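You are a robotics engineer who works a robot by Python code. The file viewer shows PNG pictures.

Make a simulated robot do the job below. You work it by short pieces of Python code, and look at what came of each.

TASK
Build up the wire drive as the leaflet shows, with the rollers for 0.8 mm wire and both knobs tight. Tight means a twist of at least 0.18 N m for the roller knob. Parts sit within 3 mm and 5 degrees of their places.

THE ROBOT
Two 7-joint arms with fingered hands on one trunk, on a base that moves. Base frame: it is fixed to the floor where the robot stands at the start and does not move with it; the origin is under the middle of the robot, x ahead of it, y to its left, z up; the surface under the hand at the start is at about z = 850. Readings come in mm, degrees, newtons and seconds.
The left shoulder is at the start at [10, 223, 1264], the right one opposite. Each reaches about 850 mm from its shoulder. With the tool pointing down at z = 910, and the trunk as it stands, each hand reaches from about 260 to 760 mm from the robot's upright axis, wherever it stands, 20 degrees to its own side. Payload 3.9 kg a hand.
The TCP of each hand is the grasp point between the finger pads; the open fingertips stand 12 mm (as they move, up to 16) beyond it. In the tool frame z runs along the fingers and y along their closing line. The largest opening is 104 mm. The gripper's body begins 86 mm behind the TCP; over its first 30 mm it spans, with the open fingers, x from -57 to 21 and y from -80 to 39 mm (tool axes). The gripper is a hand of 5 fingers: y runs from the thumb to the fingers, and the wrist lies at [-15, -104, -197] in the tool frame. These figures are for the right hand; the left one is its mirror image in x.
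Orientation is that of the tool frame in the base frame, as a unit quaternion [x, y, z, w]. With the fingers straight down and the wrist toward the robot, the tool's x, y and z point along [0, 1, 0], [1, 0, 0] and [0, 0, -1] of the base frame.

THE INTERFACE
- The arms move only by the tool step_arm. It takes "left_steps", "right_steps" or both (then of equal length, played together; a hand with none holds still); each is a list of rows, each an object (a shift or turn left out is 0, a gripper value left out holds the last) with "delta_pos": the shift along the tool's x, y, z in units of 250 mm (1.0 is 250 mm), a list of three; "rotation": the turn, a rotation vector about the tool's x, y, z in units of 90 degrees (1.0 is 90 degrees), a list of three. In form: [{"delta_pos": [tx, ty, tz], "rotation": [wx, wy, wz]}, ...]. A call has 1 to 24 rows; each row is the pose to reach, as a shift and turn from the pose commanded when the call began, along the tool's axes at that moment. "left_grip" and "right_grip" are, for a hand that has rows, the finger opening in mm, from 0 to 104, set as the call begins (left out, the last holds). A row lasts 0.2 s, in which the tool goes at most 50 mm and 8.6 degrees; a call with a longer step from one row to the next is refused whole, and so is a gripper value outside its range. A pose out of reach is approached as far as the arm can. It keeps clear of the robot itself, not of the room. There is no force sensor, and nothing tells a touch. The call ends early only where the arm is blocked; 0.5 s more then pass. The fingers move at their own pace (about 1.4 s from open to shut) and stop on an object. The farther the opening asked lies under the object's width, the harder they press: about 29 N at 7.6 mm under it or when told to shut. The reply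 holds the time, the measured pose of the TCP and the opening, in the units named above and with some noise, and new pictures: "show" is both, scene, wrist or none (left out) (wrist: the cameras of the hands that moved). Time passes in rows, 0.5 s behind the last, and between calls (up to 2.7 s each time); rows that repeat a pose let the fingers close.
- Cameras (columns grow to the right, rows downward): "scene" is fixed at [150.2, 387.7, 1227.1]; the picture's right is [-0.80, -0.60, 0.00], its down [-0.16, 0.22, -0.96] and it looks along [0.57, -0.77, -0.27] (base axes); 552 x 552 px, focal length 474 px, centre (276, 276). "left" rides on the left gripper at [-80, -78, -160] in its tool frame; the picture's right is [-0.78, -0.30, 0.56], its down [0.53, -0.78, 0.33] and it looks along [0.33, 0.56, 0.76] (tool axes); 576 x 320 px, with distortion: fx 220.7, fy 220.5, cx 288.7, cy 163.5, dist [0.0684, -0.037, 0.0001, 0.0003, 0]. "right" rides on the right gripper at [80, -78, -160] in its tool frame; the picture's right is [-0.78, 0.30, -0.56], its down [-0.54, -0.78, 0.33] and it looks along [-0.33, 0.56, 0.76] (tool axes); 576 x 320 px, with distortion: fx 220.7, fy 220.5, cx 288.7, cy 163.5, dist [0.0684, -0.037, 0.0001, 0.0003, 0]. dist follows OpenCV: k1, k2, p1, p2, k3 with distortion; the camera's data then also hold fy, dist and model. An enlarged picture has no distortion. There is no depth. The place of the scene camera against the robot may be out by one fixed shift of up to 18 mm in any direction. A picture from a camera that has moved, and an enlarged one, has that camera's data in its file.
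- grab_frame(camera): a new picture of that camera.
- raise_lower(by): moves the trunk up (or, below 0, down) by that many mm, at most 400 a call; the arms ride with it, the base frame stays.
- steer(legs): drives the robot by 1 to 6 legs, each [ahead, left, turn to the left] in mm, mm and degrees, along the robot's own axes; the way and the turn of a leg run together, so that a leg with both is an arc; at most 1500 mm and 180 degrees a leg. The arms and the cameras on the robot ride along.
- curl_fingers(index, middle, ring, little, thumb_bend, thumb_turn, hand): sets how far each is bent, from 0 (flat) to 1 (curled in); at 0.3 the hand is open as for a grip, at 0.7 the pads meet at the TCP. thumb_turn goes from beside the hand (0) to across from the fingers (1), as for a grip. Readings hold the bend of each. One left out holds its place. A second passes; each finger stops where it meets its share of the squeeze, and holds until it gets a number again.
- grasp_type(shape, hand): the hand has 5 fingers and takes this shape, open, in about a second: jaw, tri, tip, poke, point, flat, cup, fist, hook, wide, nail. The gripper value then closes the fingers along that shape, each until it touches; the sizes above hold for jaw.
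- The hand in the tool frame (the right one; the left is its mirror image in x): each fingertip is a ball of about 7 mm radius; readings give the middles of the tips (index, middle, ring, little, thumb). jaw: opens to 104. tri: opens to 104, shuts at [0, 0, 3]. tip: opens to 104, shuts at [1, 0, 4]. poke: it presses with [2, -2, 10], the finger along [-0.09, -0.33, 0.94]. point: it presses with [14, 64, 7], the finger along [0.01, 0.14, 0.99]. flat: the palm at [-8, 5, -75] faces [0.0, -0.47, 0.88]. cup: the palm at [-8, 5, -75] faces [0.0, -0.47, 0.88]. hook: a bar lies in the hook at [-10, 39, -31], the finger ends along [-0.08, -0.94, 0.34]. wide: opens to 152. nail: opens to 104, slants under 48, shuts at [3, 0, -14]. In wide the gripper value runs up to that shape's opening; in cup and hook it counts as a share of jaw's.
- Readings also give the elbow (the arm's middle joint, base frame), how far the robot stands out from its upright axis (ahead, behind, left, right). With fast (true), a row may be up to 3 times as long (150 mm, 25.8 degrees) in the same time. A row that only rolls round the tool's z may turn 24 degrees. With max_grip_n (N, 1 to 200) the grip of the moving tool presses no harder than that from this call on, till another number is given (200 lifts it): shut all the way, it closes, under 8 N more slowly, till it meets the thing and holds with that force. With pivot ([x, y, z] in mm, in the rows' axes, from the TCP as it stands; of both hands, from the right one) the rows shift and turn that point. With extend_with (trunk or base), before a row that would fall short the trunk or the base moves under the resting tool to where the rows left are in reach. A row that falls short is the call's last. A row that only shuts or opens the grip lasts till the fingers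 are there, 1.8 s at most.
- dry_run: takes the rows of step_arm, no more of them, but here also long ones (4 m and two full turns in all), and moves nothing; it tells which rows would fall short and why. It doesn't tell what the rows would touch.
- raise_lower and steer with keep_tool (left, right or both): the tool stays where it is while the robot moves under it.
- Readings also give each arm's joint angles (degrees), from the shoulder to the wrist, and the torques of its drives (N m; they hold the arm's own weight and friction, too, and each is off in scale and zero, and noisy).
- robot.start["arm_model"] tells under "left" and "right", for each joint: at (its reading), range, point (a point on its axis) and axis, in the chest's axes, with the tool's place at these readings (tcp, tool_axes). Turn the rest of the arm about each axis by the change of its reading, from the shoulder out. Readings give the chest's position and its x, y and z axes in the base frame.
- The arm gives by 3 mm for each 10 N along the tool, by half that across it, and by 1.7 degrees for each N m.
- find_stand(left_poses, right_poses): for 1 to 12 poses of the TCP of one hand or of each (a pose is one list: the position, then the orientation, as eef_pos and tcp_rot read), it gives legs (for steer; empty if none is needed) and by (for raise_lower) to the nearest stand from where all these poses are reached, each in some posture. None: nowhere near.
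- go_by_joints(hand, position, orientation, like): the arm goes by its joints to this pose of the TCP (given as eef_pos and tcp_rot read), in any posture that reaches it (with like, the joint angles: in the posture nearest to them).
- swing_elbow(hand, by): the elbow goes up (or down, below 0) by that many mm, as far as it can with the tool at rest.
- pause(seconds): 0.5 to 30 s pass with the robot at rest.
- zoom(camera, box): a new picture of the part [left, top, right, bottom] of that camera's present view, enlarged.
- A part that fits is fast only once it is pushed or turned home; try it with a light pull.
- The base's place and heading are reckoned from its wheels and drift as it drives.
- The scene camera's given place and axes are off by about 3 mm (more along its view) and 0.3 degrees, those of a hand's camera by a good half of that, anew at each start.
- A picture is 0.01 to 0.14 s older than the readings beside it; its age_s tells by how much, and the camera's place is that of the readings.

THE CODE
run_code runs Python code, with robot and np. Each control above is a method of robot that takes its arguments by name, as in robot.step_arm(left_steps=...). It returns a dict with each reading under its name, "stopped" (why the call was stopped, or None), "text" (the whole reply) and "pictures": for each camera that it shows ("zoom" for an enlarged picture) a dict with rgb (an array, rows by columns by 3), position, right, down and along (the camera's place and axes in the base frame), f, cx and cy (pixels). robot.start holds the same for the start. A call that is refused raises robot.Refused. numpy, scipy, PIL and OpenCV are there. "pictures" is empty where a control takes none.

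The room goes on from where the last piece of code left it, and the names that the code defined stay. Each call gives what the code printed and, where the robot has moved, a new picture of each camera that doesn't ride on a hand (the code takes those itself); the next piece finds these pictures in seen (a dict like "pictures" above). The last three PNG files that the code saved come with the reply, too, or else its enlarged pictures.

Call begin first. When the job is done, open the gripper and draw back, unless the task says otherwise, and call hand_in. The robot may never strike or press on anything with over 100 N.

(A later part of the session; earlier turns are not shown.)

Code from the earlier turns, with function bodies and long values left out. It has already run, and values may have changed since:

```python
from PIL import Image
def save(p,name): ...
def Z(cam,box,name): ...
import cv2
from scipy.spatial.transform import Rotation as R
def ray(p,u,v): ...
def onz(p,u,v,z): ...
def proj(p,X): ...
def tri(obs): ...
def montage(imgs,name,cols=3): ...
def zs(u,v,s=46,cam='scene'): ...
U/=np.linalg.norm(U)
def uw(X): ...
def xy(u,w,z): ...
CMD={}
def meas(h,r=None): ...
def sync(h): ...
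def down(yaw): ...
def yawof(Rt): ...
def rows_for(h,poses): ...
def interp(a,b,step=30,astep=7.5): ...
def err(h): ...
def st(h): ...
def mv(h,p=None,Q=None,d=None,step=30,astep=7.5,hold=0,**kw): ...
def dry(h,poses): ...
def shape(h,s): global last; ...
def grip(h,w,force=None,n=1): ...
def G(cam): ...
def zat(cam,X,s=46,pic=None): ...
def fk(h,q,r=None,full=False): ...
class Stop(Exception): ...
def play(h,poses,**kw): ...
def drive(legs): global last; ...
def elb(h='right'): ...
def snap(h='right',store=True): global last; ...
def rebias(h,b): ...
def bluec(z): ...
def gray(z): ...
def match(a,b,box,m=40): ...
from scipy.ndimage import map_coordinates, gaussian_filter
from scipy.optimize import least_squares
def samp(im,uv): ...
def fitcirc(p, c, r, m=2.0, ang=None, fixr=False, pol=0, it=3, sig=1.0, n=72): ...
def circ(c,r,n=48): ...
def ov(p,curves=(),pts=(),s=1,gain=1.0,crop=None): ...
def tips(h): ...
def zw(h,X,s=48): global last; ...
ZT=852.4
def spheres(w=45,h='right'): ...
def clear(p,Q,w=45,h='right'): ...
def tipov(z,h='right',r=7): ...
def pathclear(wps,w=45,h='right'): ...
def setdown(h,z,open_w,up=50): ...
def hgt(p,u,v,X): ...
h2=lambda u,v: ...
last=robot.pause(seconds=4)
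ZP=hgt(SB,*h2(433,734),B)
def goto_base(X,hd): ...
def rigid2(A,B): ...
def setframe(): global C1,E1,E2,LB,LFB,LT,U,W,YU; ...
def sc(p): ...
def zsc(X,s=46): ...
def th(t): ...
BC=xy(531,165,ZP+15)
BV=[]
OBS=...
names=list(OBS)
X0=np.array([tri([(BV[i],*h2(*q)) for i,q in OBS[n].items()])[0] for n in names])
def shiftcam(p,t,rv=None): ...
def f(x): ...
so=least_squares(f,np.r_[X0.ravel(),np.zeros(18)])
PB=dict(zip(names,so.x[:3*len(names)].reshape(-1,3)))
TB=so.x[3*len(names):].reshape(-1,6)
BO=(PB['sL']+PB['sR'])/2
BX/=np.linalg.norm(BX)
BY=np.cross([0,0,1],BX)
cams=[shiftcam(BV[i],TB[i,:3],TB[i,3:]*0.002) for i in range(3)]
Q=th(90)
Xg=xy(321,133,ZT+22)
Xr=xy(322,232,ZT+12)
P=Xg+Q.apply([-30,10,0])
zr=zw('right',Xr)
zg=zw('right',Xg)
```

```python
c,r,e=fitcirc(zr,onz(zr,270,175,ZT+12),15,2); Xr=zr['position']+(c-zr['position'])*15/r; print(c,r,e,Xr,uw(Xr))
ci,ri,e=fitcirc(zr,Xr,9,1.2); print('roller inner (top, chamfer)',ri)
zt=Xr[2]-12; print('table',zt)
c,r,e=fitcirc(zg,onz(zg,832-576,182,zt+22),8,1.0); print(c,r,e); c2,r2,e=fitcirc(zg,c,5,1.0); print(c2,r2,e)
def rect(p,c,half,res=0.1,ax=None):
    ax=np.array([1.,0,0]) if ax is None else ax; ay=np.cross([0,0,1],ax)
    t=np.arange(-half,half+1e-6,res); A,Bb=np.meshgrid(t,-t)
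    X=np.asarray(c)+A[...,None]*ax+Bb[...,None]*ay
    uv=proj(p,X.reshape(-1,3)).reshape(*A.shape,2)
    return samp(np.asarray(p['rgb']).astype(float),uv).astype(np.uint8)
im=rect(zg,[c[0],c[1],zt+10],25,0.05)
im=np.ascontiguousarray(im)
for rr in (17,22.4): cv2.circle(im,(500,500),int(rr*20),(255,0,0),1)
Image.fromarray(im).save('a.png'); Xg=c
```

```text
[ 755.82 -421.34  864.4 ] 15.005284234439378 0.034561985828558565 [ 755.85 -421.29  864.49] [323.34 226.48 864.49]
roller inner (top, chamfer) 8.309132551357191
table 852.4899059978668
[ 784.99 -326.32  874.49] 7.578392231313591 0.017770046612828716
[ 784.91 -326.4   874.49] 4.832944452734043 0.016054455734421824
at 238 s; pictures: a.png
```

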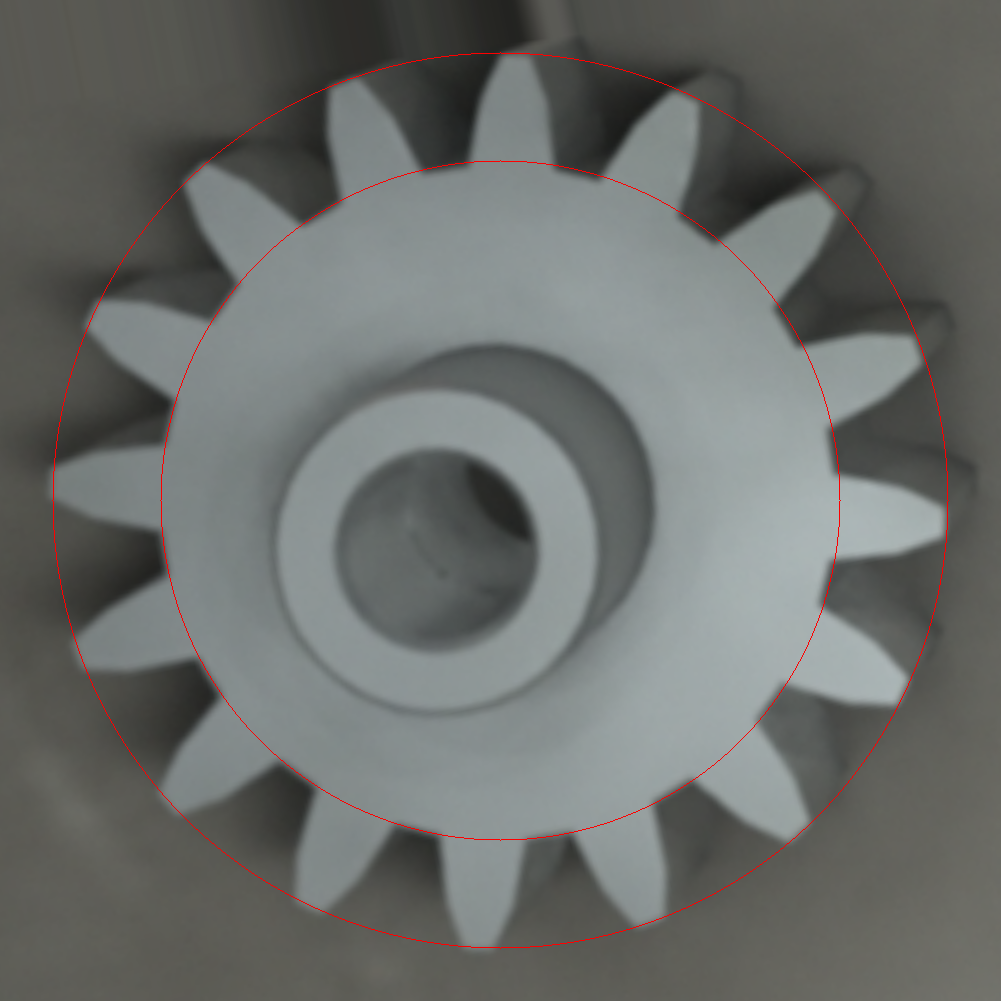

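```python
ZT=852.5
def seg(a,b,ds=1.0,trim=0.12):
    a=np.array(a,float);b=np.array(b,float); L=np.linalg.norm(b-a); n=max(2,int(L/ds)); t=np.linspace(trim,1-trim,n)
    return a+t[:,None]*(b-a),np.tile((b-a)/L,(n,1))
def arc(c,r,a0=0,a1=360,ds=1.0):
    n=max(6,int(np.radians(a1-a0)*r/ds)); A=np.radians(np.linspace(a0,a1,n,endpoint=False))
    return np.array(c,float)+r*np.c_[np.cos(A),np.sin(A),0*A],np.c_[-np.sin(A),np.cos(A),0*A]
def poly(P,closed=True,ds=1.0,trim=0.12):
    P=list(P); return [seg(P[i],P[(i+1)%len(P)],ds,trim) for i in range(len(P) if closed else len(P)-1)]
def sil(c,r,z0,z1,cam,ds=1.0):
    d=np.array([cam[0]-c[0],cam[1]-c[1]]); D=np.linalg.norm(d); a=np.arctan2(d[1],d[0]); b=np.arccos(min(1,r/D))
    return [seg([c[0]+r*np.cos(a+s*b),c[1]+r*np.sin(a+s*b),z0],[c[0]+r*np.cos(a+s*b),c[1]+r*np.sin(a+s*b),z1],ds,0.02) for s in (1,-1)]
def camaz(c,cam): return np.degrees(np.arctan2(cam[1]-c[1],cam[0]-c[0]))
def teeth(c,z,n,prof,ph=0):
    out=[]
    for k in range(n):
        Rz=R.from_euler('z',ph+360*k/n,degrees=True)
        P=[Rz.apply([r,-w,0])+[c[0],c[1],z] for r,w in prof]+[Rz.apply([r,w,0])+[c[0],c[1],z] for r,w in prof[::-1]]
        out+=poly(P,False,1.2,0.25)
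    return out
GP=[(16.8,2.1),(20,1.72),(22.45,0.75)]; PP=[(11.8,2.0),(15,1.68),(17.45,0.68)]
def m_gear(cam):
    return teeth((0,0),10,16,GP)+[arc((0,0,22),7.58,ds=0.7),arc((0,0,22),4.83,ds=0.5)]
def cat(L): return np.vstack([l[0] for l in L]),np.vstack([l[1] for l in L])
def edges(p,X,T,m,sig=1.0):
    if '_g' not in p: p['_g']=gaussian_filter(np.sqrt(np.asarray(p['rgb']).astype(float)+4)*12,(sig,sig,0))
    im=p['_g']; uv=proj(p,X); t=proj(p,X+0.05*T)-uv; t/=np.linalg.norm(t,axis=1)[:,None]+1e-12; n=np.c_[-t[:,1],t[:,0]]
    s=np.arange(-m-1,m+1.01,0.5); P=uv[:,None,:]+n[:,None,:]*s[None,:,None]
    v=sum(samp(im,P+t[:,None,:]*k) for k in (-1,0,1))/3
    g=np.linalg.norm(np.gradient(v,axis=1),axis=2)*2
    sc_=g*np.exp(-0.5*(s/(0.8*m+0.5))**2); ispk=np.zeros_like(g,bool); ispk[:,1:-1]=(g[:,1:-1]>=g[:,:-2])&(g[:,1:-1]>=g[:,2:])
    j=np.clip((sc_*ispk).argmax(1),1,len(s)-2); ii=np.arange(len(X)); a,b,c=g[ii,j-1],g[ii,j],g[ii,j+1]
    off=np.clip(0.5*(a-c)/np.minimum(a-2*b+c,-1e-9),-1,1)*0.5
    H,Wd=im.shape[:2]; ok=(uv[:,0]>3)&(uv[:,0]<Wd-4)&(uv[:,1]>3)&(uv[:,1]<H-4)&ispk[ii,j]
    w=np.clip((b-0.8)/4,0,1)*ok
    return uv+n*(s[j]+off)[:,None],n,w
def fit(views,model,pose,sig=(3,3,1,2,2,5),ms=(10,7,5,3,2,2),prior=None,fs=0.5):
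    # pose=(t,R); sig: prior sigmas (mm xyz, deg xyz, world axes) about prior pose
    if isinstance(views,dict): views=[views]
    t0,R0=prior or pose; t0=np.array(t0,float); sig=np.array(sig,float)
    x=np.r_[np.array(pose[0])-t0,np.degrees((pose[1]*R0.inv()).as_rotvec())]
    P=lambda x:(t0+x[:3],R.from_rotvec(np.radians(x[3:]))*R0)
    for m in ms:
        t,Q=P(x); D=[]
        for p in views:
            Xl,Tl=cat(model(Q.inv().apply(p['position']-t)))
            q,n,w=edges(p,Q.apply(Xl)+t,Q.apply(Tl),m)
            if 'mask' in p:
                w=w*(map_coordinates(p['mask'].astype(float),[q[:,1],q[:,0]],order=1,mode='nearest')<0.3)
            D.append((p,Xl,q,n,w))
        f_=max(fs,m/5)
        def res(x):
            t,Q=P(x); o=[]
            for p,Xl,q,n,w in D:
                r=((proj(p,Q.apply(Xl)+t)-q)*n).sum(1)/f_
                o.append(np.sqrt(w)*np.sign(r)*np.sqrt(np.log1p(r*r))*0.7)
            return np.concatenate(o+[x/sig])
        so=least_squares(res,x); x=so.x
    t,Q=P(x); inl=[]
    for p,Xl,q,n,w in D:
        r=((proj(p,Q.apply(Xl)+t)-q)*n).sum(1); inl.append(round(float(((np.abs(r)<0.8)&(w>0.2)).mean()),2))
    sd=np.sqrt(np.diag(np.linalg.inv(so.jac.T@so.jac)))
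    return (t,Q),dict(inl=inl,sd=sd)
def draw(p,items,s=2,gain=1.0):
    im=np.clip(np.asarray(p['rgb']).astype(float)*gain,0,255).astype(np.uint8)
    im=np.ascontiguousarray(cv2.resize(im,None,fx=s,fy=s,interpolation=cv2.INTER_CUBIC)); cols=[(255,0,0),(255,255,0),(0,255,255),(255,0,255)]
    for k,(model,(t,Q)) in enumerate(items):
        Xl,_=cat(model(Q.inv().apply(p['position']-t))); uv=(proj(p,Q.apply(Xl)+t)+0.5)*s-0.5
        for u,v in uv:
            if abs(u)<5000 and abs(v)<5000: cv2.circle(im,(int(u*16),int(v*16)),14,cols[k%4],-1,cv2.LINE_AA,4)
    return im
def Rz(a): return R.from_euler('z',a,degrees=True)
def pp(pose): 
    t,Q=pose; zax=Q.apply([0,0,1]); xa=Q.apply([1,0,0])
    return 't %s tilt(xy) %s yaw %.2f'%(t,np.degrees(zax[:2]),np.degrees(np.arctan2(xa[1],xa[0])))
g1,inf=fit(zg,m_gear,(np.array([Xg[0],Xg[1],ZT]),Rz(-2.5)),sig=(3,3,5,5,5,5)); print(pp(g1),inf)
PINX=[-47,-13,13,47]
def m_base(cam,shafts=(1,1),pins=(1,1,1,1),post=True,pinion=True):
    L=[]
    for on,x in zip(shafts,(-30,30)):
        if on: L+=[arc((x,0,33),3.15,ds=0.5)]+sil((x,0),4,1,20,cam)
    for on,x in zip(pins,PINX):
        if on: L+=[arc((x,49,35.5),1.8,ds=0.5)]+sil((x,49),2.75,1,34,cam,2)
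    if pinion: L+=teeth((0,-18.03),11,12,PP)
    if post: L+=poly([(-7.6,13.2,11.5),(7.6,13.2,11.5),(7.6,33.5,11.5),(-7.6,33.5,11.5)])+poly([(-4.5,24.1,29),(4.5,24.1,29),(4.5,27.8,29),(-4.5,27.8,29)],ds=0.7)
    return L
ims=[draw(zg,[(m_gear,g1)],1)]
for v in BV:
    b0=(np.array([BO[0],BO[1],914.]),Rz(np.degrees(np.arctan2(BX[1],BX[0]))))
    b,inf=fit(v,m_base,b0,sig=(3,3,5,.3,.3,2)); print(pp(b),inf); ims.append(draw(v,[(m_base,b)],2))
Image.fromarray(ims[0]).save('a.png');Image.fromarray(ims[1]).save('b.png');Image.fromarray(ims[2]).save('c.png')
```

```text
t [ 784.56 -326.58  851.74] tilt(xy) [0.47 0.18] yaw -2.49 {'inl': [1.0], 'sd': array([0.07, 0.06, 0.24, 0.11, 0.11, 0.05])}
t [ 977.76 -404.54  913.09] tilt(xy) [-0.2 -0.3] yaw 163.38 {'inl': [0.51], 'sd': array([0.04, 0.04, 0.14, 0.1 , 0.1 , 0.04])}
t [ 977.44 -402.44  912.  ] tilt(xy) [-0.03 -0.06] yaw 163.34 {'inl': [0.59], 'sd': array([0.04, 0.04, 0.14, 0.1 , 0.09, 0.03])}
t [ 974.81 -404.49  912.19] tilt(xy) [-0.24 -0.05] yaw 163.35 {'inl': [0.6], 'sd': array([0.04, 0.03, 0.12, 0.08, 0.09, 0.03])}
at 238 s; pictures: a.png, b.png, c.png
```

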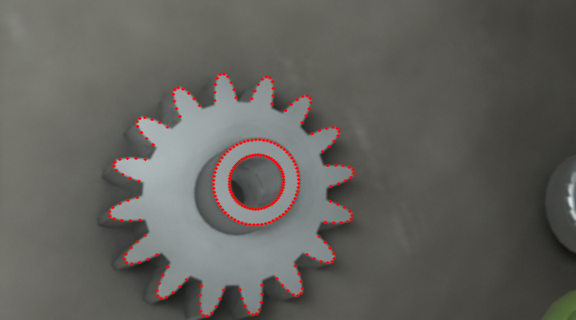

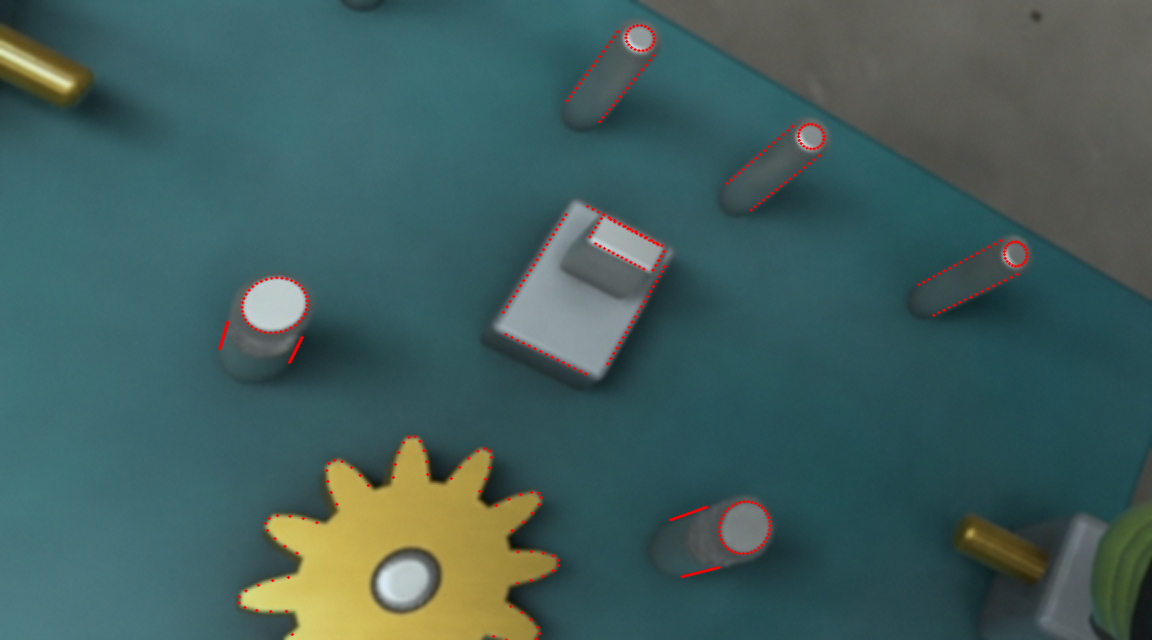

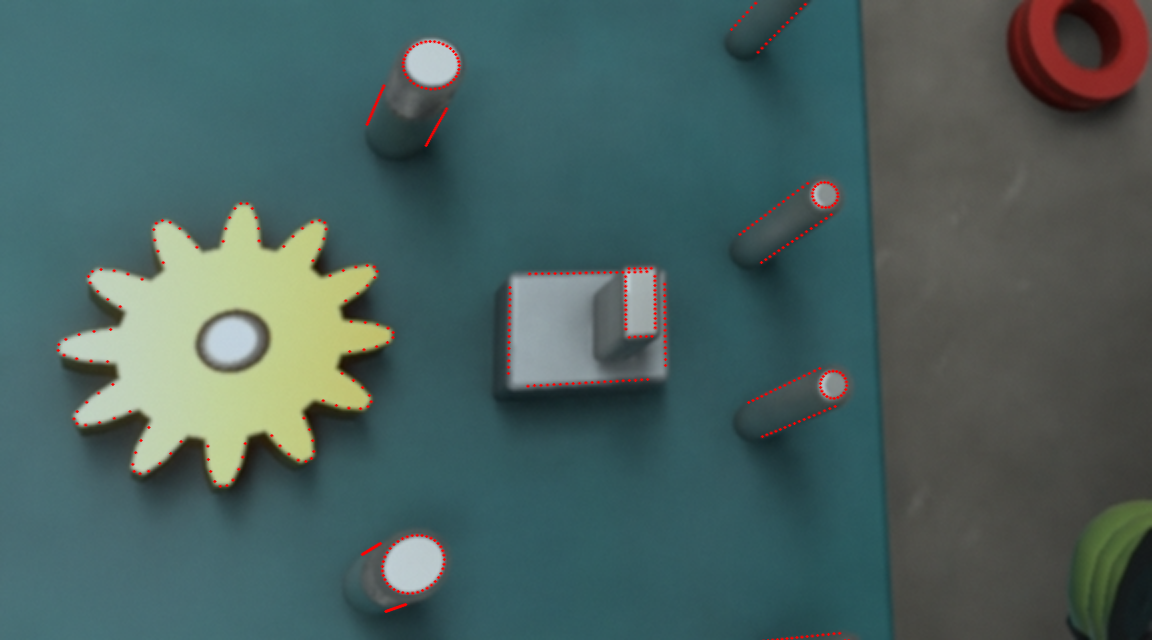

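```python
BASE=(np.array([976.7,-403.8,912.4]),Rz(163.35))
def bp(x,y,z): return BASE[0]+BASE[1].apply([x,y,z])
def m_plate(cam): return poly([(-95,-56,-0.3),(95,-56,-0.3),(95,68,-0.3),(-95,68,-0.3)],ds=3)
def m_base_s(cam): return m_base(cam,post=False)
sb=zsc(bp(0,15,15))
t0=xy(534.5,149.3,910.1)
b,inf=fit(sb,m_base_s,(t0,BASE[1]),sig=(5,5,3,.3,.3,1),ms=(12,9,6,4,3,2)); print(pp(b),inf)
Image.fromarray(draw(sb,[(m_base,b),(m_plate,b)])).save('a.png')
print(last['left_eef_pos'],uw(last['left_eef_pos']),uw(last['left_elbow']))
```

```text
t [ 975.49 -402.31  911.99] tilt(xy) [-0.05 -0.  ] yaw 163.62 {'inl': [0.64], 'sd': array([0.9 , 0.78, 0.33, 0.07, 0.09, 0.06])}
[1366.9, -367.9, 1021.7] [ 893.09   -0.7  1021.7 ] [1088.89 -235.36 1059.9 ]
at 238 s; pictures: a.png
```

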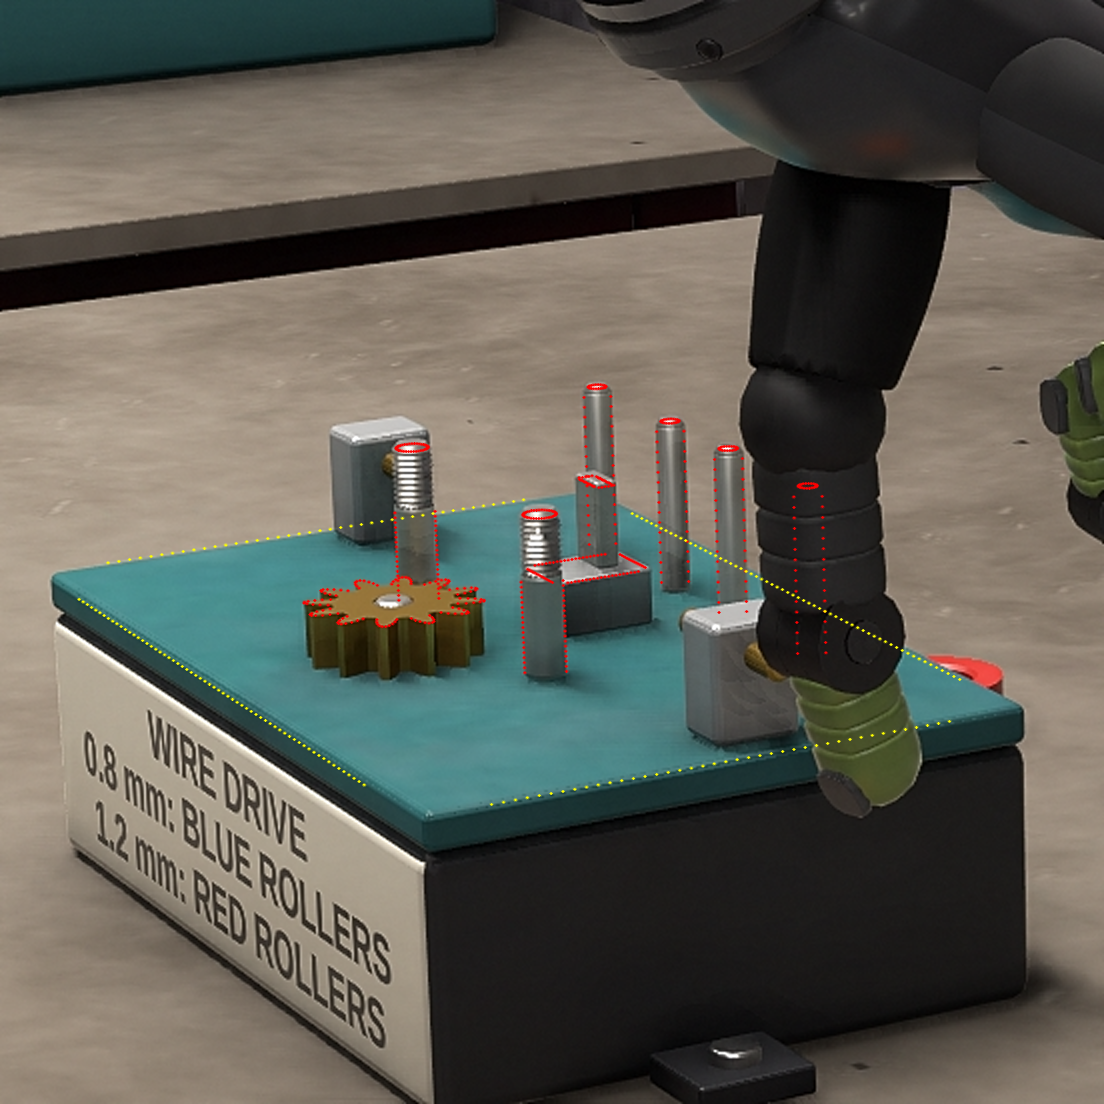

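```python
def anchor(p,b):
    # move the camera so that the fitted base pose b coincides with BASE
    Q=BASE[1]*b[1].inv(); q=dict(p); q['position']=Q.apply(np.array(p['position'])-b[0])+BASE[0]
    for k in ('right','down','along'): q[k]=Q.apply(p[k])
    return q
Qc=BASE[1]*b[1].inv(); SCQ=Qc; SCt=BASE[0]-Qc.apply(b[0])
_sc=sc
def sc(p):
    q=_sc(p); q['position']=SCQ.apply(q['position'])+SCt
    for k in ('right','down','along'): q[k]=SCQ.apply(q[k])
    return q
CAMT={'left':(np.array([-80,-78,-160.]),np.array([[-0.7761,-0.2962,0.5567],[0.5349,-0.7769,0.3322],[0.3341,0.5556,0.7613]]))}
def obs_pose(C,T,off=28,roll=0,up=0):
    d=T-C; d/=np.linalg.norm(d); r=np.cross(d,[0,0,1.]); r/=np.linalg.norm(r); dn=np.cross(d,r)
    M=np.c_[r,dn,d]@R.from_euler('z',roll,degrees=True).as_matrix()@R.from_euler('y',-off,degrees=True).as_matrix()@R.from_euler('x',-up,degrees=True).as_matrix()
    Q=R.from_matrix(M@CAMT['left'][1]); return C-Q.apply(CAMT['left'][0]),Q
for C in [xy(650,-120,985)]:
  for roll in (0,20,-20):
    P,Q=obs_pose(C,bp(0,10,35),26,roll)
    sp=[(uw(P+Q.apply(c)),r) for c,r in spheres(10,'left')]
    print(roll,uw(P),'wrist',sp[15][0],'lowest over table',min(s[2]-r for s,r in sp if s[1]+r>-10),'min u',min(s[0]-r for s,r in sp if s[1]+r>70) if any(s[1]+r>70 for s,r in sp) else None)
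    print(dry('left',interp(CMD['left'],(P,Q),100,25))[:400])
```

```text
0 [656.69  66.63 928.34] wrist [ 738.83 -140.94  932.65] lowest over table 903.8465152751527 min u 642.7168305892126
every row is in reach
left fingertips at the last pose, as now bent (base frame): [[1130.0, -362.0, 946.0], [1161.0, -338.0, 943.0], [1178.0, -339.0, 936.0], [1190.0, -339.0, 932.0], [1130.0, -345.0, 928.0]]
20 [661.84  72.89 957.82] wrist [ 751.79 -131.44  960.97] lowest over table 927.9724318784621 min u 644.0513252751944
every row is in reach
left fingertips at the last pose, as now bent (base frame): [[1129.0, -366.0, 976.0], [1161.0, -344.0, 976.0], [1179.0, -346.0, 974.0], [1192.0, -348.0, 975.0], [1135.0, -353.0, 956.0]]
-20 [642.4   56.97 903.1 ] wrist [ 717.44 -153.15  911.36] lowest over table 884.160014527627 min u 632.5689816228014
every row is in reach
left fingertips at the last pose, as now bent (base frame): [[1123.0, -352.0, 918.0], [1152.0, -325.0, 913.0], [1166.0, -324.0, 901.0], [1178.0, -322.0, 895.0], [1118.0, -331.0, 905.0]]
at 238 s; pictures: scene
```

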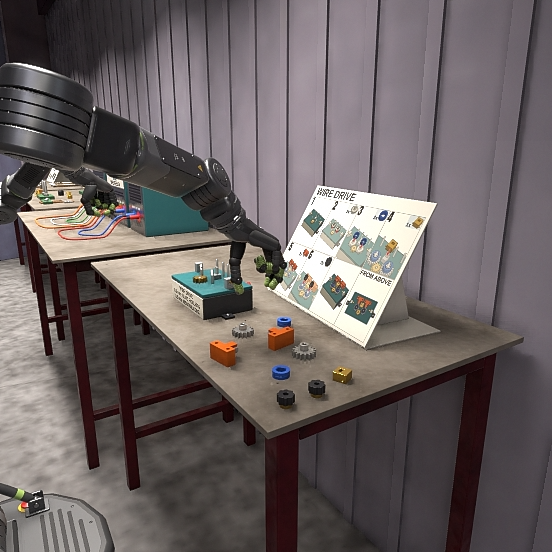

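```python
PL,QL=obs_pose(xy(655,-125,985),bp(0,10,35),28,15)
mv('left',PL+U*120+[0,0,50],QL,step=25,astep=6); elb('left')
mv('left',PL,QL,step=20,hold=2); elb('left')
p=G('left'); save(p,'a.png')
zl=zw('left',bp(0,15,30),60)
b,inf=fit(zl,m_base_s,BASE,sig=(5,5,5,.3,.3,1),ms=(20,14,9,6,4,3,2)); print(pp(b),inf)
Image.fromarray(draw(zl,[(m_base,b)])).save('b.png')
```

```text
left t 241.8 pos [1250.8 -402.3 1003.3] yaw -97.0 err [0.87 0.85 0.7 ] aerr [-0.01  0.08  0.01] w 9.1
elbow uw [1011.71 -409.61  974.4 ] [-15.1, 26.4, -15.2, 122.4, -64.7, -12.8, 100.3]
left t 243.9 pos [1135.9 -366.2  954.8] yaw -96.7 err [0.88 2.37 2.2 ] aerr [0.03 0.08 0.25] w 9.1
elbow uw [ 928.01 -390.7   947.8 ] [-9.4, 12.1, -31.0, 109.7, -92.6, -19.9, 112.7]
t [ 974.23 -404.23  911.69] tilt(xy) [ 0.11 -0.16] yaw 163.21 {'inl': [0.51], 'sd': array([0.12, 0.15, 0.04, 0.04, 0.05, 0.04])}
at 244 s; pictures: scene, a.png, b.png
```

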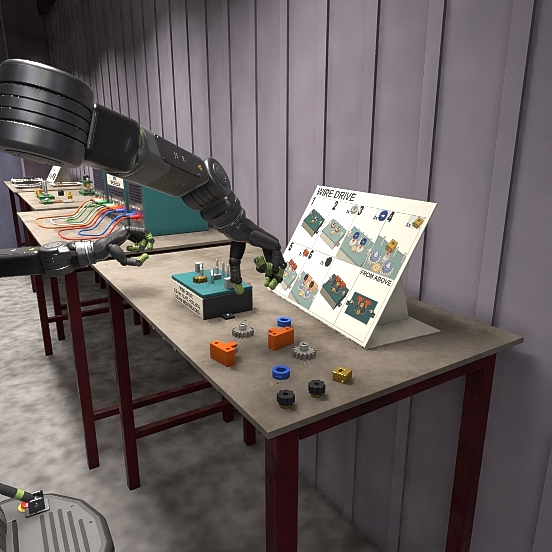

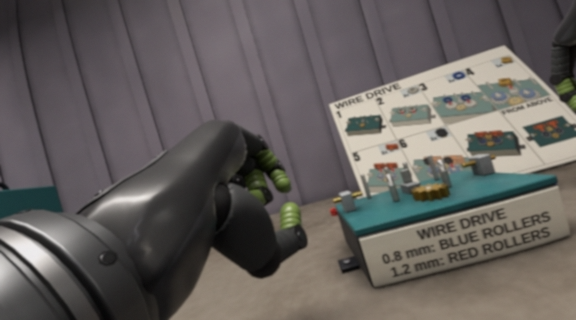

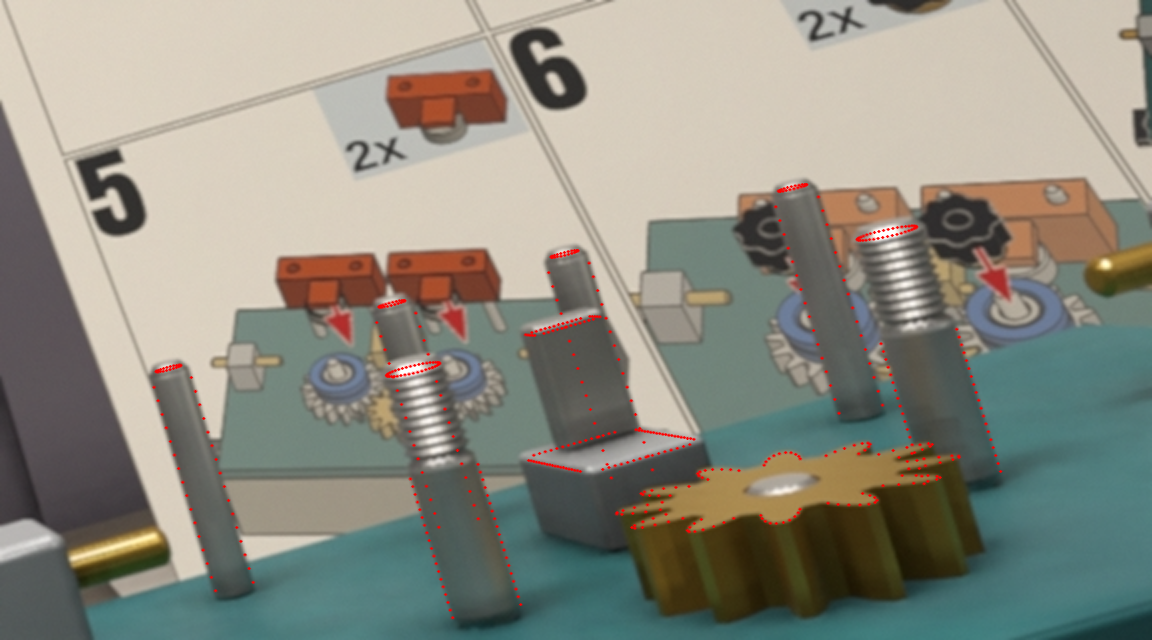

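```python
def zw(h,X,s=48):
    z=zat(h,X,s); z['cmd']=CMD[h]; z['tcp']=meas(h)
    if h=='right': z['position']=np.array(z['position'])+CMD[h][1].apply([-1.1,-0.5,0])
    return z
def gmask(z):
    im=np.asarray(z['rgb']).astype(float); r,g,b=im[...,0],im[...,1],im[...,2]
    m=((g>1.1*r)&(g>1.3*b)&(g>25))
    z['mask']=cv2.dilate(m.astype(np.uint8),np.ones((7,7),np.uint8))>0; return z
def m_base(cam,shafts=(1,1),pins=(1,1,1,1),post=True,pinion=True):
    L=[]
    for on,x in zip(shafts,(-30,30)):
        if on: L+=[arc((x,0,33.4),3.15,ds=0.5)]+sil((x,0),4,1,20,cam)
    for on,x in zip(pins,PINX):
        if on: L+=[arc((x,49,35.8),1.8,ds=0.5)]+sil((x,49),2.75,1,34,cam,2)
    if pinion: L+=teeth((0,-18.03),11,12,PP,PINPH)
    if post: L+=poly([(-7.6,13.2,11.5),(7.6,13.2,11.5),(7.6,33.5,11.5),(-7.6,33.5,11.5)])+poly([(-4.5,24.1,29.3),(4.5,24.1,29.3),(4.5,27.8,29.3),(-4.5,27.8,29.3)],ds=0.7)
    return L
PINPH=0
def intool(pose,z):
    # part pose in the tool frame, via the camera's own (noisy) pose so that the noise cancels
    P,Q=camtool(z); return Q.inv().apply(pose[0]-P),Q.inv()*pose[1]
def camtool(z):
    Q=z['tcp'][1]; return np.array(z['position'])-Q.apply([80-1.1,-78-0.5,-160]),Q
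grip('right',34)
Q=th(90); mv('right',np.r_[g1[0][:2],905],Q,hold=1)
z=gmask(zw('right',g1[0]+[0,0,15],55)); g1,inf=fit(z,m_gear,g1,sig=(3,3,3,1,1,3)); print(pp(g1),inf)
P=np.r_[g1[0][:2],875.0]+Q.apply([0,-1,0])
mv('right',P,step=7,hold=2)
z1=gmask(zw('right',P,55)); ga,inf=fit(z1,m_gear,g1,sig=(3,3,3,1,1,3)); print(pp(ga),inf,intool(ga,z1)[0])
s=zsc(P)
montage([draw(z,[(m_gear,g1)],1),draw(z1,[(m_gear,ga)],1)],'a.png',2); save(s,'b.png')
```

```text
grip 34 -> 32.8 [0.57, 0.57, 0.95, 0.96, 0.58, 1.0] [[8.7, 23.1, 4.3], [-8.8, 24.7, 3.7], [-25.4, -6.9, -55.4], [-36.0, -8.3, -61.4], [0.1, -23.9, 3.0]]
right t 246.4 pos [ 784.7 -324.8  905.5] yaw -106.6 err [0.14 1.78 0.5 ] aerr [-0.08  0.24  0.19] w 33.9
t [ 783.04 -326.97  847.98] tilt(xy) [2.75 1.18] yaw -1.67 {'inl': [0.23], 'sd': array([0.22, 0.14, 0.47, 0.29, 0.32, 0.15])}
right t 247.9 pos [ 783.8 -323.8  876.2] yaw -106.6 err [0.47 2.21 1.2 ] aerr [-0.08  0.24  0.19] w 33.9
t [ 784.8  -326.84  851.04] tilt(xy) [1.48 1.97] yaw -2.44 {'inl': [0.16], 'sd': array([0.25, 0.16, 0.4 , 0.24, 0.26, 0.12])} [ 4.31  1.23 24.53]
at 248 s; pictures: scene, a.png, b.png
```

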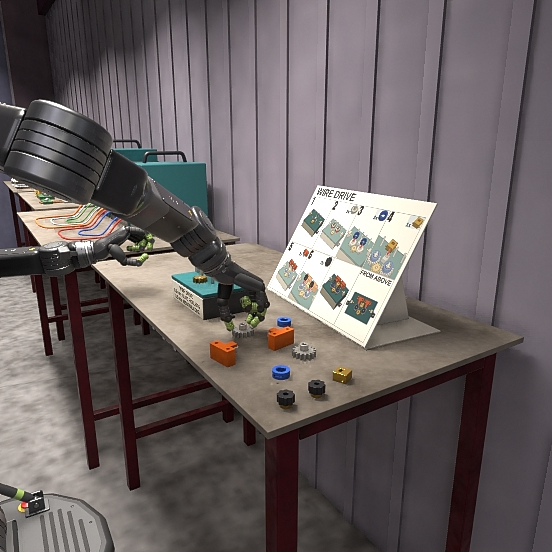

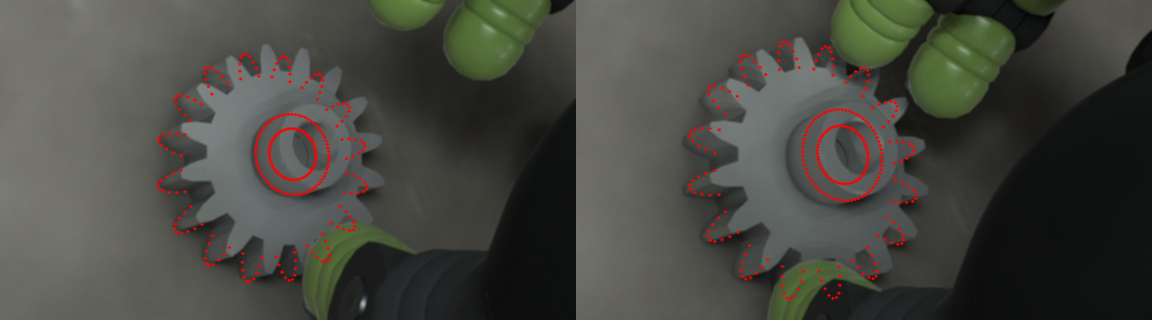

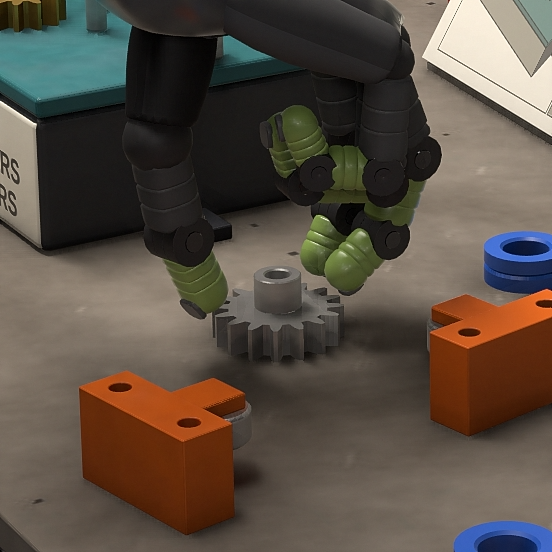

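```python
def coarse(p,model,pose,rng=40,yaws=(0,),flat=True):
    if '_g' not in p: p['_g']=gaussian_filter(np.sqrt(np.asarray(p['rgb']).astype(float)+4)*12,(1,1,0))
    im=gaussian_filter(p['_g'],(1.2,1.2,0)); gy,gx=np.gradient(im,axis=(0,1))
    if 'mask' in p: gx=gx*(~p['mask'])[...,None]; gy=gy*(~p['mask'])[...,None]
    pad=rng+2; H,Wd=im.shape[:2]; maps=[]
    for k in range(12):
        a=np.pi*k/12; d=np.linalg.norm(gx*np.cos(a)+gy*np.sin(a),axis=2); o=np.linalg.norm(-gx*np.sin(a)+gy*np.cos(a),axis=2)
        maps.append(np.pad(np.tanh(np.clip(d-o,0,None)/2.5),pad*2))
    best=None; t,Q0=pose
    for yw in yaws:
        Q=Rz(yw)*Q0; Xl,Tl=cat(model(Q.inv().apply(p['position']-t))); X=Q.apply(Xl)+t
        uv=proj(p,X); tg=proj(p,X+0.05*Q.apply(Tl))-uv; k=np.round(((np.arctan2(tg[:,1],tg[:,0])+np.pi/2)%np.pi)/(np.pi/12)).astype(int)%12
        S_=np.zeros((2*rng+1,2*rng+1))
        for (u,v),kk in zip(np.round(uv).astype(int),k):
            if -pad<u<Wd+pad-2 and -pad<v<H+pad-2: S_+=maps[kk][v+2*pad-rng:v+2*pad+rng+1,u+2*pad-rng:u+2*pad+rng+1]
        j=np.unravel_index(S_.argmax(),S_.shape)
        if best is None or S_.max()>best[0]: best=(S_.max(),np.array([j[1]-rng,j[0]-rng]),Q,X.mean(0))
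    _,sh,Q,Xm=best; u,v=proj(p,Xm)+sh
    if flat: Xn=onz(p,u,v,Xm[2])
    else: o,d=ray(p,u,v); Xn=o+d*np.linalg.norm(Xm-o)
    return (t+Xn-Xm,Q)
def find(p,model,pose,sig=(3,3,3,2,2,3),rng=40,yaws=(0,),flat=True,ms=(5,4,3,2,2)):
    c=coarse(p,model,pose,rng,yaws,flat); return fit(p,model,c,sig=sig,ms=ms)
gg=(np.array([784.56,-326.58,852.5]),Rz(-2.5))
for zz in (z,z1):
    ga,inf=find(zz,m_gear,gg,sig=(3,3,3,1,1,3)); print(pp(ga),inf,intool(ga,zz)[0],zz['position'],zz['tcp'][0])
Image.fromarray(draw(z1,[(m_gear,ga)],2)).save('a.png')
print(last['chest position'],last['robot x, y, heading'])
```

```text
t [ 781.38 -328.2   852.19] tilt(xy) [0.63 0.39] yaw -2.52 {'inl': [0.76], 'sd': array([0.14, 0.09, 0.26, 0.13, 0.12, 0.06])} [ 0.46  4.37 54.82] [ 881.09 -270.8  1066.5 ] [ 784.7 -324.8  905.5]
t [ 781.88 -328.47  850.81] tilt(xy) [0.33 0.3 ] yaw -2.54 {'inl': [0.73], 'sd': array([0.13, 0.08, 0.21, 0.12, 0.11, 0.06])} [ 1.98  3.62 24.78] [ 879.79 -271.4  1035.1 ] [ 783.8 -323.8  876.2]
[1246.0, 90.5, 1268.1] [1239.0, 61.2, -108.7]
at 248 s; pictures: a.png
```

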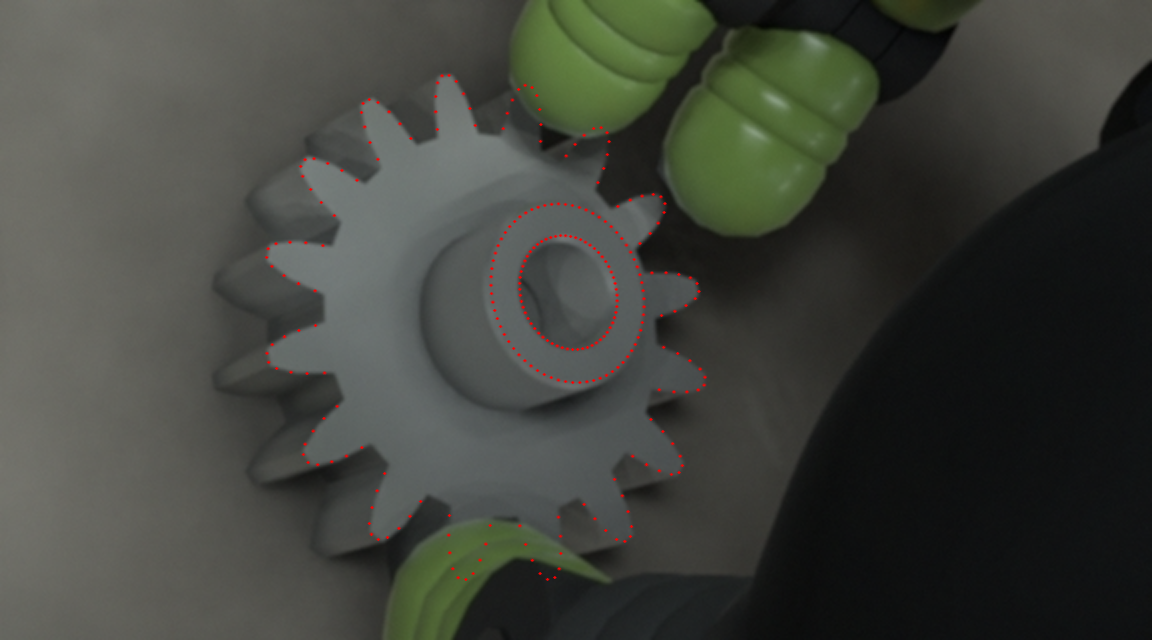

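```python
rebias('right',[0.2,1.7,0.7])
def look(model,pose,cz=10,s=55,sig=(3,3,3,2,2,3),rng=40,yaws=(0,),pr=True):
    z=gmask(zw('right',pose[0]+[0,0,cz],s)); g,inf=find(z,model,pose,sig=sig,rng=rng,yaws=yaws); it=intool(g,z)
    if pr: print('  ',pp(g),inf['inl'],'in tool',it[0])
    return z,g,it
def align(model,pose,target,cz=10,tol=0.5,n=5,s=55,sig=(3,3,3,1,1,3)):
    for i in range(n):
        z,pose,it=look(model,pose,cz,s,sig); d=it[0]-np.array(target)
        if np.abs(d).max()<tol or i==n-1: break
        mv('right',d=CMD['right'][1].apply(d),step=3,hold=2,quiet=True)
    return z,pose,it
z,ga,it=align(m_gear,ga,[0,1.0,22.5],tol=0.6)
grip('right',0,force=12,n=3)
z1,ga,it=look(m_gear,ga,sig=(3,3,3,3,3,5))
mv('right',d=[0,0,20],step=5,hold=2)
z2,gb,it=look(m_gear,(ga[0]+[0,0,20],ga[1]),sig=(3,3,3,4,4,5))
s=zsc(CMD['right'][0])
montage([draw(z1,[(m_gear,ga)],1),draw(z2,[(m_gear,gb)],1)],'a.png',2); save(s,'b.png'); print(last['right_fingertips'])
```

```text
t [ 781.9  -328.45  850.82] tilt(xy) [0.34 0.28] yaw -2.55 [0.74] in tool [ 1.99  3.59 24.77]
   t [ 782.01 -328.49  851.88] tilt(xy) [0.39 0.34] yaw -2.58 [0.73] in tool [-0.41  1.43 23.32]
   t [ 782.16 -327.76  852.23] tilt(xy) [0.44 0.38] yaw -2.53 [0.74] in tool [ 0.5   1.55 22.07]
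grip 0 -> 8.5 [0.67, 0.69, 0.98, 0.99, 0.66, 1.0] [[8.2, 11.9, 3.7], [-7.9, 10.3, 3.3], [-25.1, -6.6, -58.9], [-36.1, -8.4, -65.4], [-0.2, -13.1, 3.5]]
   t [ 782.06 -327.08  852.33] tilt(xy) [0.39 0.22] yaw -3.77 [0.41] in tool [ 0.24  1.03 21.76]
right t 252.8 pos [ 781.9 -326.5  893.7] yaw -106.6 err [-2.27  1.17  1.09] aerr [-0.08  0.24  0.19] w 8.1
   t [ 780.77 -327.01  870.27] tilt(xy) [ 1.89 -2.48] yaw -2.70 [0.44] in tool [-0.27  0.69 21.92]
[[8.2, 11.9, 3.7], [-9.6, 9.8, 2.9], [-24.5, -5.1, -65.7], [-36.9, -5.6, -70.1], [0.3, -11.9, 2.8]]
at 253 s; pictures: scene, a.png, b.png
```

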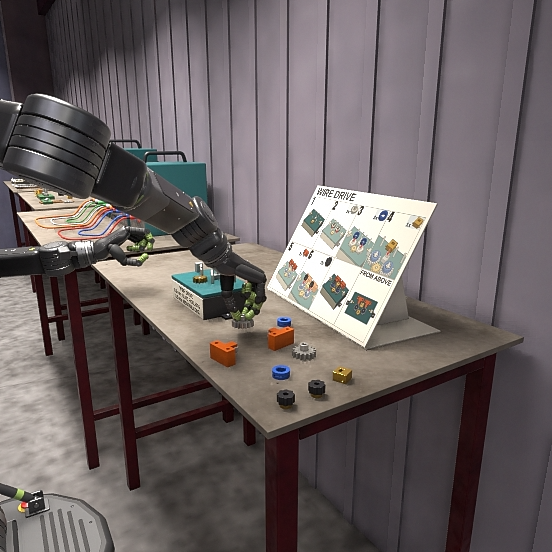

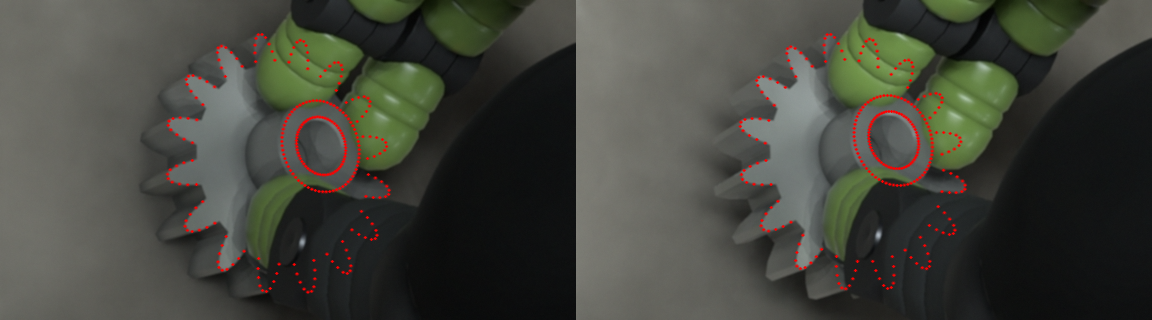

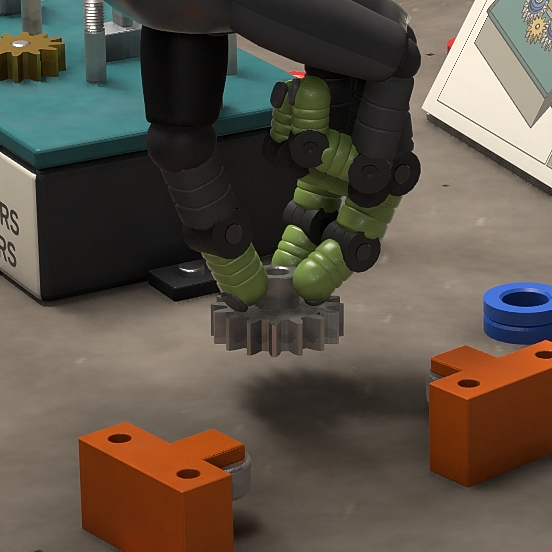

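```python
def hand_for(target,it):
    # tool pose that puts the held part (it = pose in tool) at the target pose
    Qt=target[1]*it[1].inv(); return target[0]-Qt.apply(it[0]),Qt
def part_at(it,tp=None):
    P,Q=tp or CMD['right']; return P+Q.apply(it[0]),Q*it[1]
def m_gear3(cam):
    el=np.degrees(np.arctan2(cam[2]-10,np.hypot(cam[0],cam[1]))); az=camaz((0,0),cam); L=[]
    if el>40: L+=m_gear(cam)
    for k in range(16):
        a=22.5*k; d=(a-az+180)%360-180; Rk=Rz(a)
        if abs(d)<95:
            for s in (1,-1): L.append(seg(Rk.apply([22.45,s*0.75,0]),Rk.apply([22.45,s*0.75,10]),1.2))
        if abs(d)<70:
            L.append(seg(Rk.apply([22.45,-0.75,0]),Rk.apply([22.45,0.75,0]),0.5,0.25))
            for s in (1,-1):
                if s*d<5: L+=poly([Rk.apply([r,s*w,0]) for r,w in GP[1:]],False,0.8,0.2)
        if el<=40 and abs(d)<110:
            L+=poly([Rk.apply([r,-w,10]) for r,w in GP]+[Rk.apply([r,w,10]) for r,w in GP[::-1]],False,1.2,0.25)
    return L
BSTATE=dict(shafts=(1,1),pins=(1,1,1,1),post=True,pinion=True)
def m_now(cam): return m_base(cam,**BSTATE)
def three(X,model,pose,sr=62,sl=60,sig=(2,2,2,3,3,3),use='rls',name='a.png',rng=25,gains=(1.2,1.2,1.2),coarse_on='r'):
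    V_={}
    if 'r' in use: V_['r']=gmask(zw('right',X,sr))
    if 'l' in use: V_['l']=gmask(zw('left',X,sl))
    if 's' in use: V_['s']=gmask(zsc(X))
    A={}
    for k,v in V_.items():
        if k=='s': b,inf=fit(v,m_now,BASE,sig=(.05,.05,.05,.01,.01,.01),ms=(2,))
        else: b,inf=find(v,m_now,BASE,sig=(2,2,2,.15,.15,.15),rng=rng,flat=(k=='r'))
        A[k]=anchor(v,b); print('  base',k,b[0]-BASE[0],inf['inl'],end=';')
    print()
    c=coarse(A[coarse_on],model,pose,rng,flat=(coarse_on=='r')) if coarse_on else pose
    g,inf=fit(list(A.values()),model,c,sig=sig,ms=(6,4,3,2,2))
    rel=(BASE[1].inv().apply(g[0]-BASE[0]),BASE[1].inv()*g[1]); print('  part in base:',pp(rel),inf)
    ims=[draw(A[k],[(m_now,BASE),(model,g)],2 if k!='s' else 1,gain=gn) for k,gn in zip(A,gains)]
    for k,im in zip(A,ims): Image.fromarray(im).save(k+'.png')
    return g,rel,A
mv('right',d=[0,0,60],step=15,quiet=True)
tgt=(bp(-30,0,48),Rz(7.85))
Pt,Qt=hand_for(tgt,it); print(Pt,yawof(Qt))
mv('right',[CMD['right'][0][0],CMD['right'][0][1],995],step=15,quiet=True)
mv('right',np.r_[Pt[:2],995],Qt,step=20); mv('right',Pt,Qt,step=8,hold=2); elb()
z,g,it=look(m_gear3,part_at(it),sig=(2,2,2,3,3,3))
g,rel,A=three(bp(-20,5,38),m_gear3,g,sr=75)
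```

```text
[1004.99 -410.89  982.28] -96.0069405695023
right t 258.2 pos [1003.6 -409.1  995.6] yaw -95.9 err [-1.39  1.79  0.6 ] aerr [-0.18  0.26  0.11] w 8.0
right t 259.8 pos [1004.5 -409.3  984. ] yaw -95.9 err [-0.49  1.59  1.72] aerr [-0.18  0.26  0.11] w 7.1
elbow uw [ 251.26  -94.45 1241.4 ] [85.7, 33.0, -101.0, 101.3, 46.5, -58.1, 71.8]
   t [1004.54 -410.98  961.95] tilt(xy) [-1.29 -0.27] yaw 10.23 [0.44] in tool [ 0.35  0.64 21.63]
  base r [-1.21  0.53  0.69] [0.2];  base l [-0.04 -1.05  0.28] [0.56];  base s [ 0.    0.01 -0.01] [0.6];
  part in base: t [-30.07  -1.6   50.18] tilt(xy) [0.1 0.1] yaw -153.30 {'inl': [0.38, 0.43, 0.63], 'sd': array([0.03, 0.03, 0.04, 0.12, 0.1 , 0.07])}
at 260 s; pictures: scene, r.png, l.png, s.png
```

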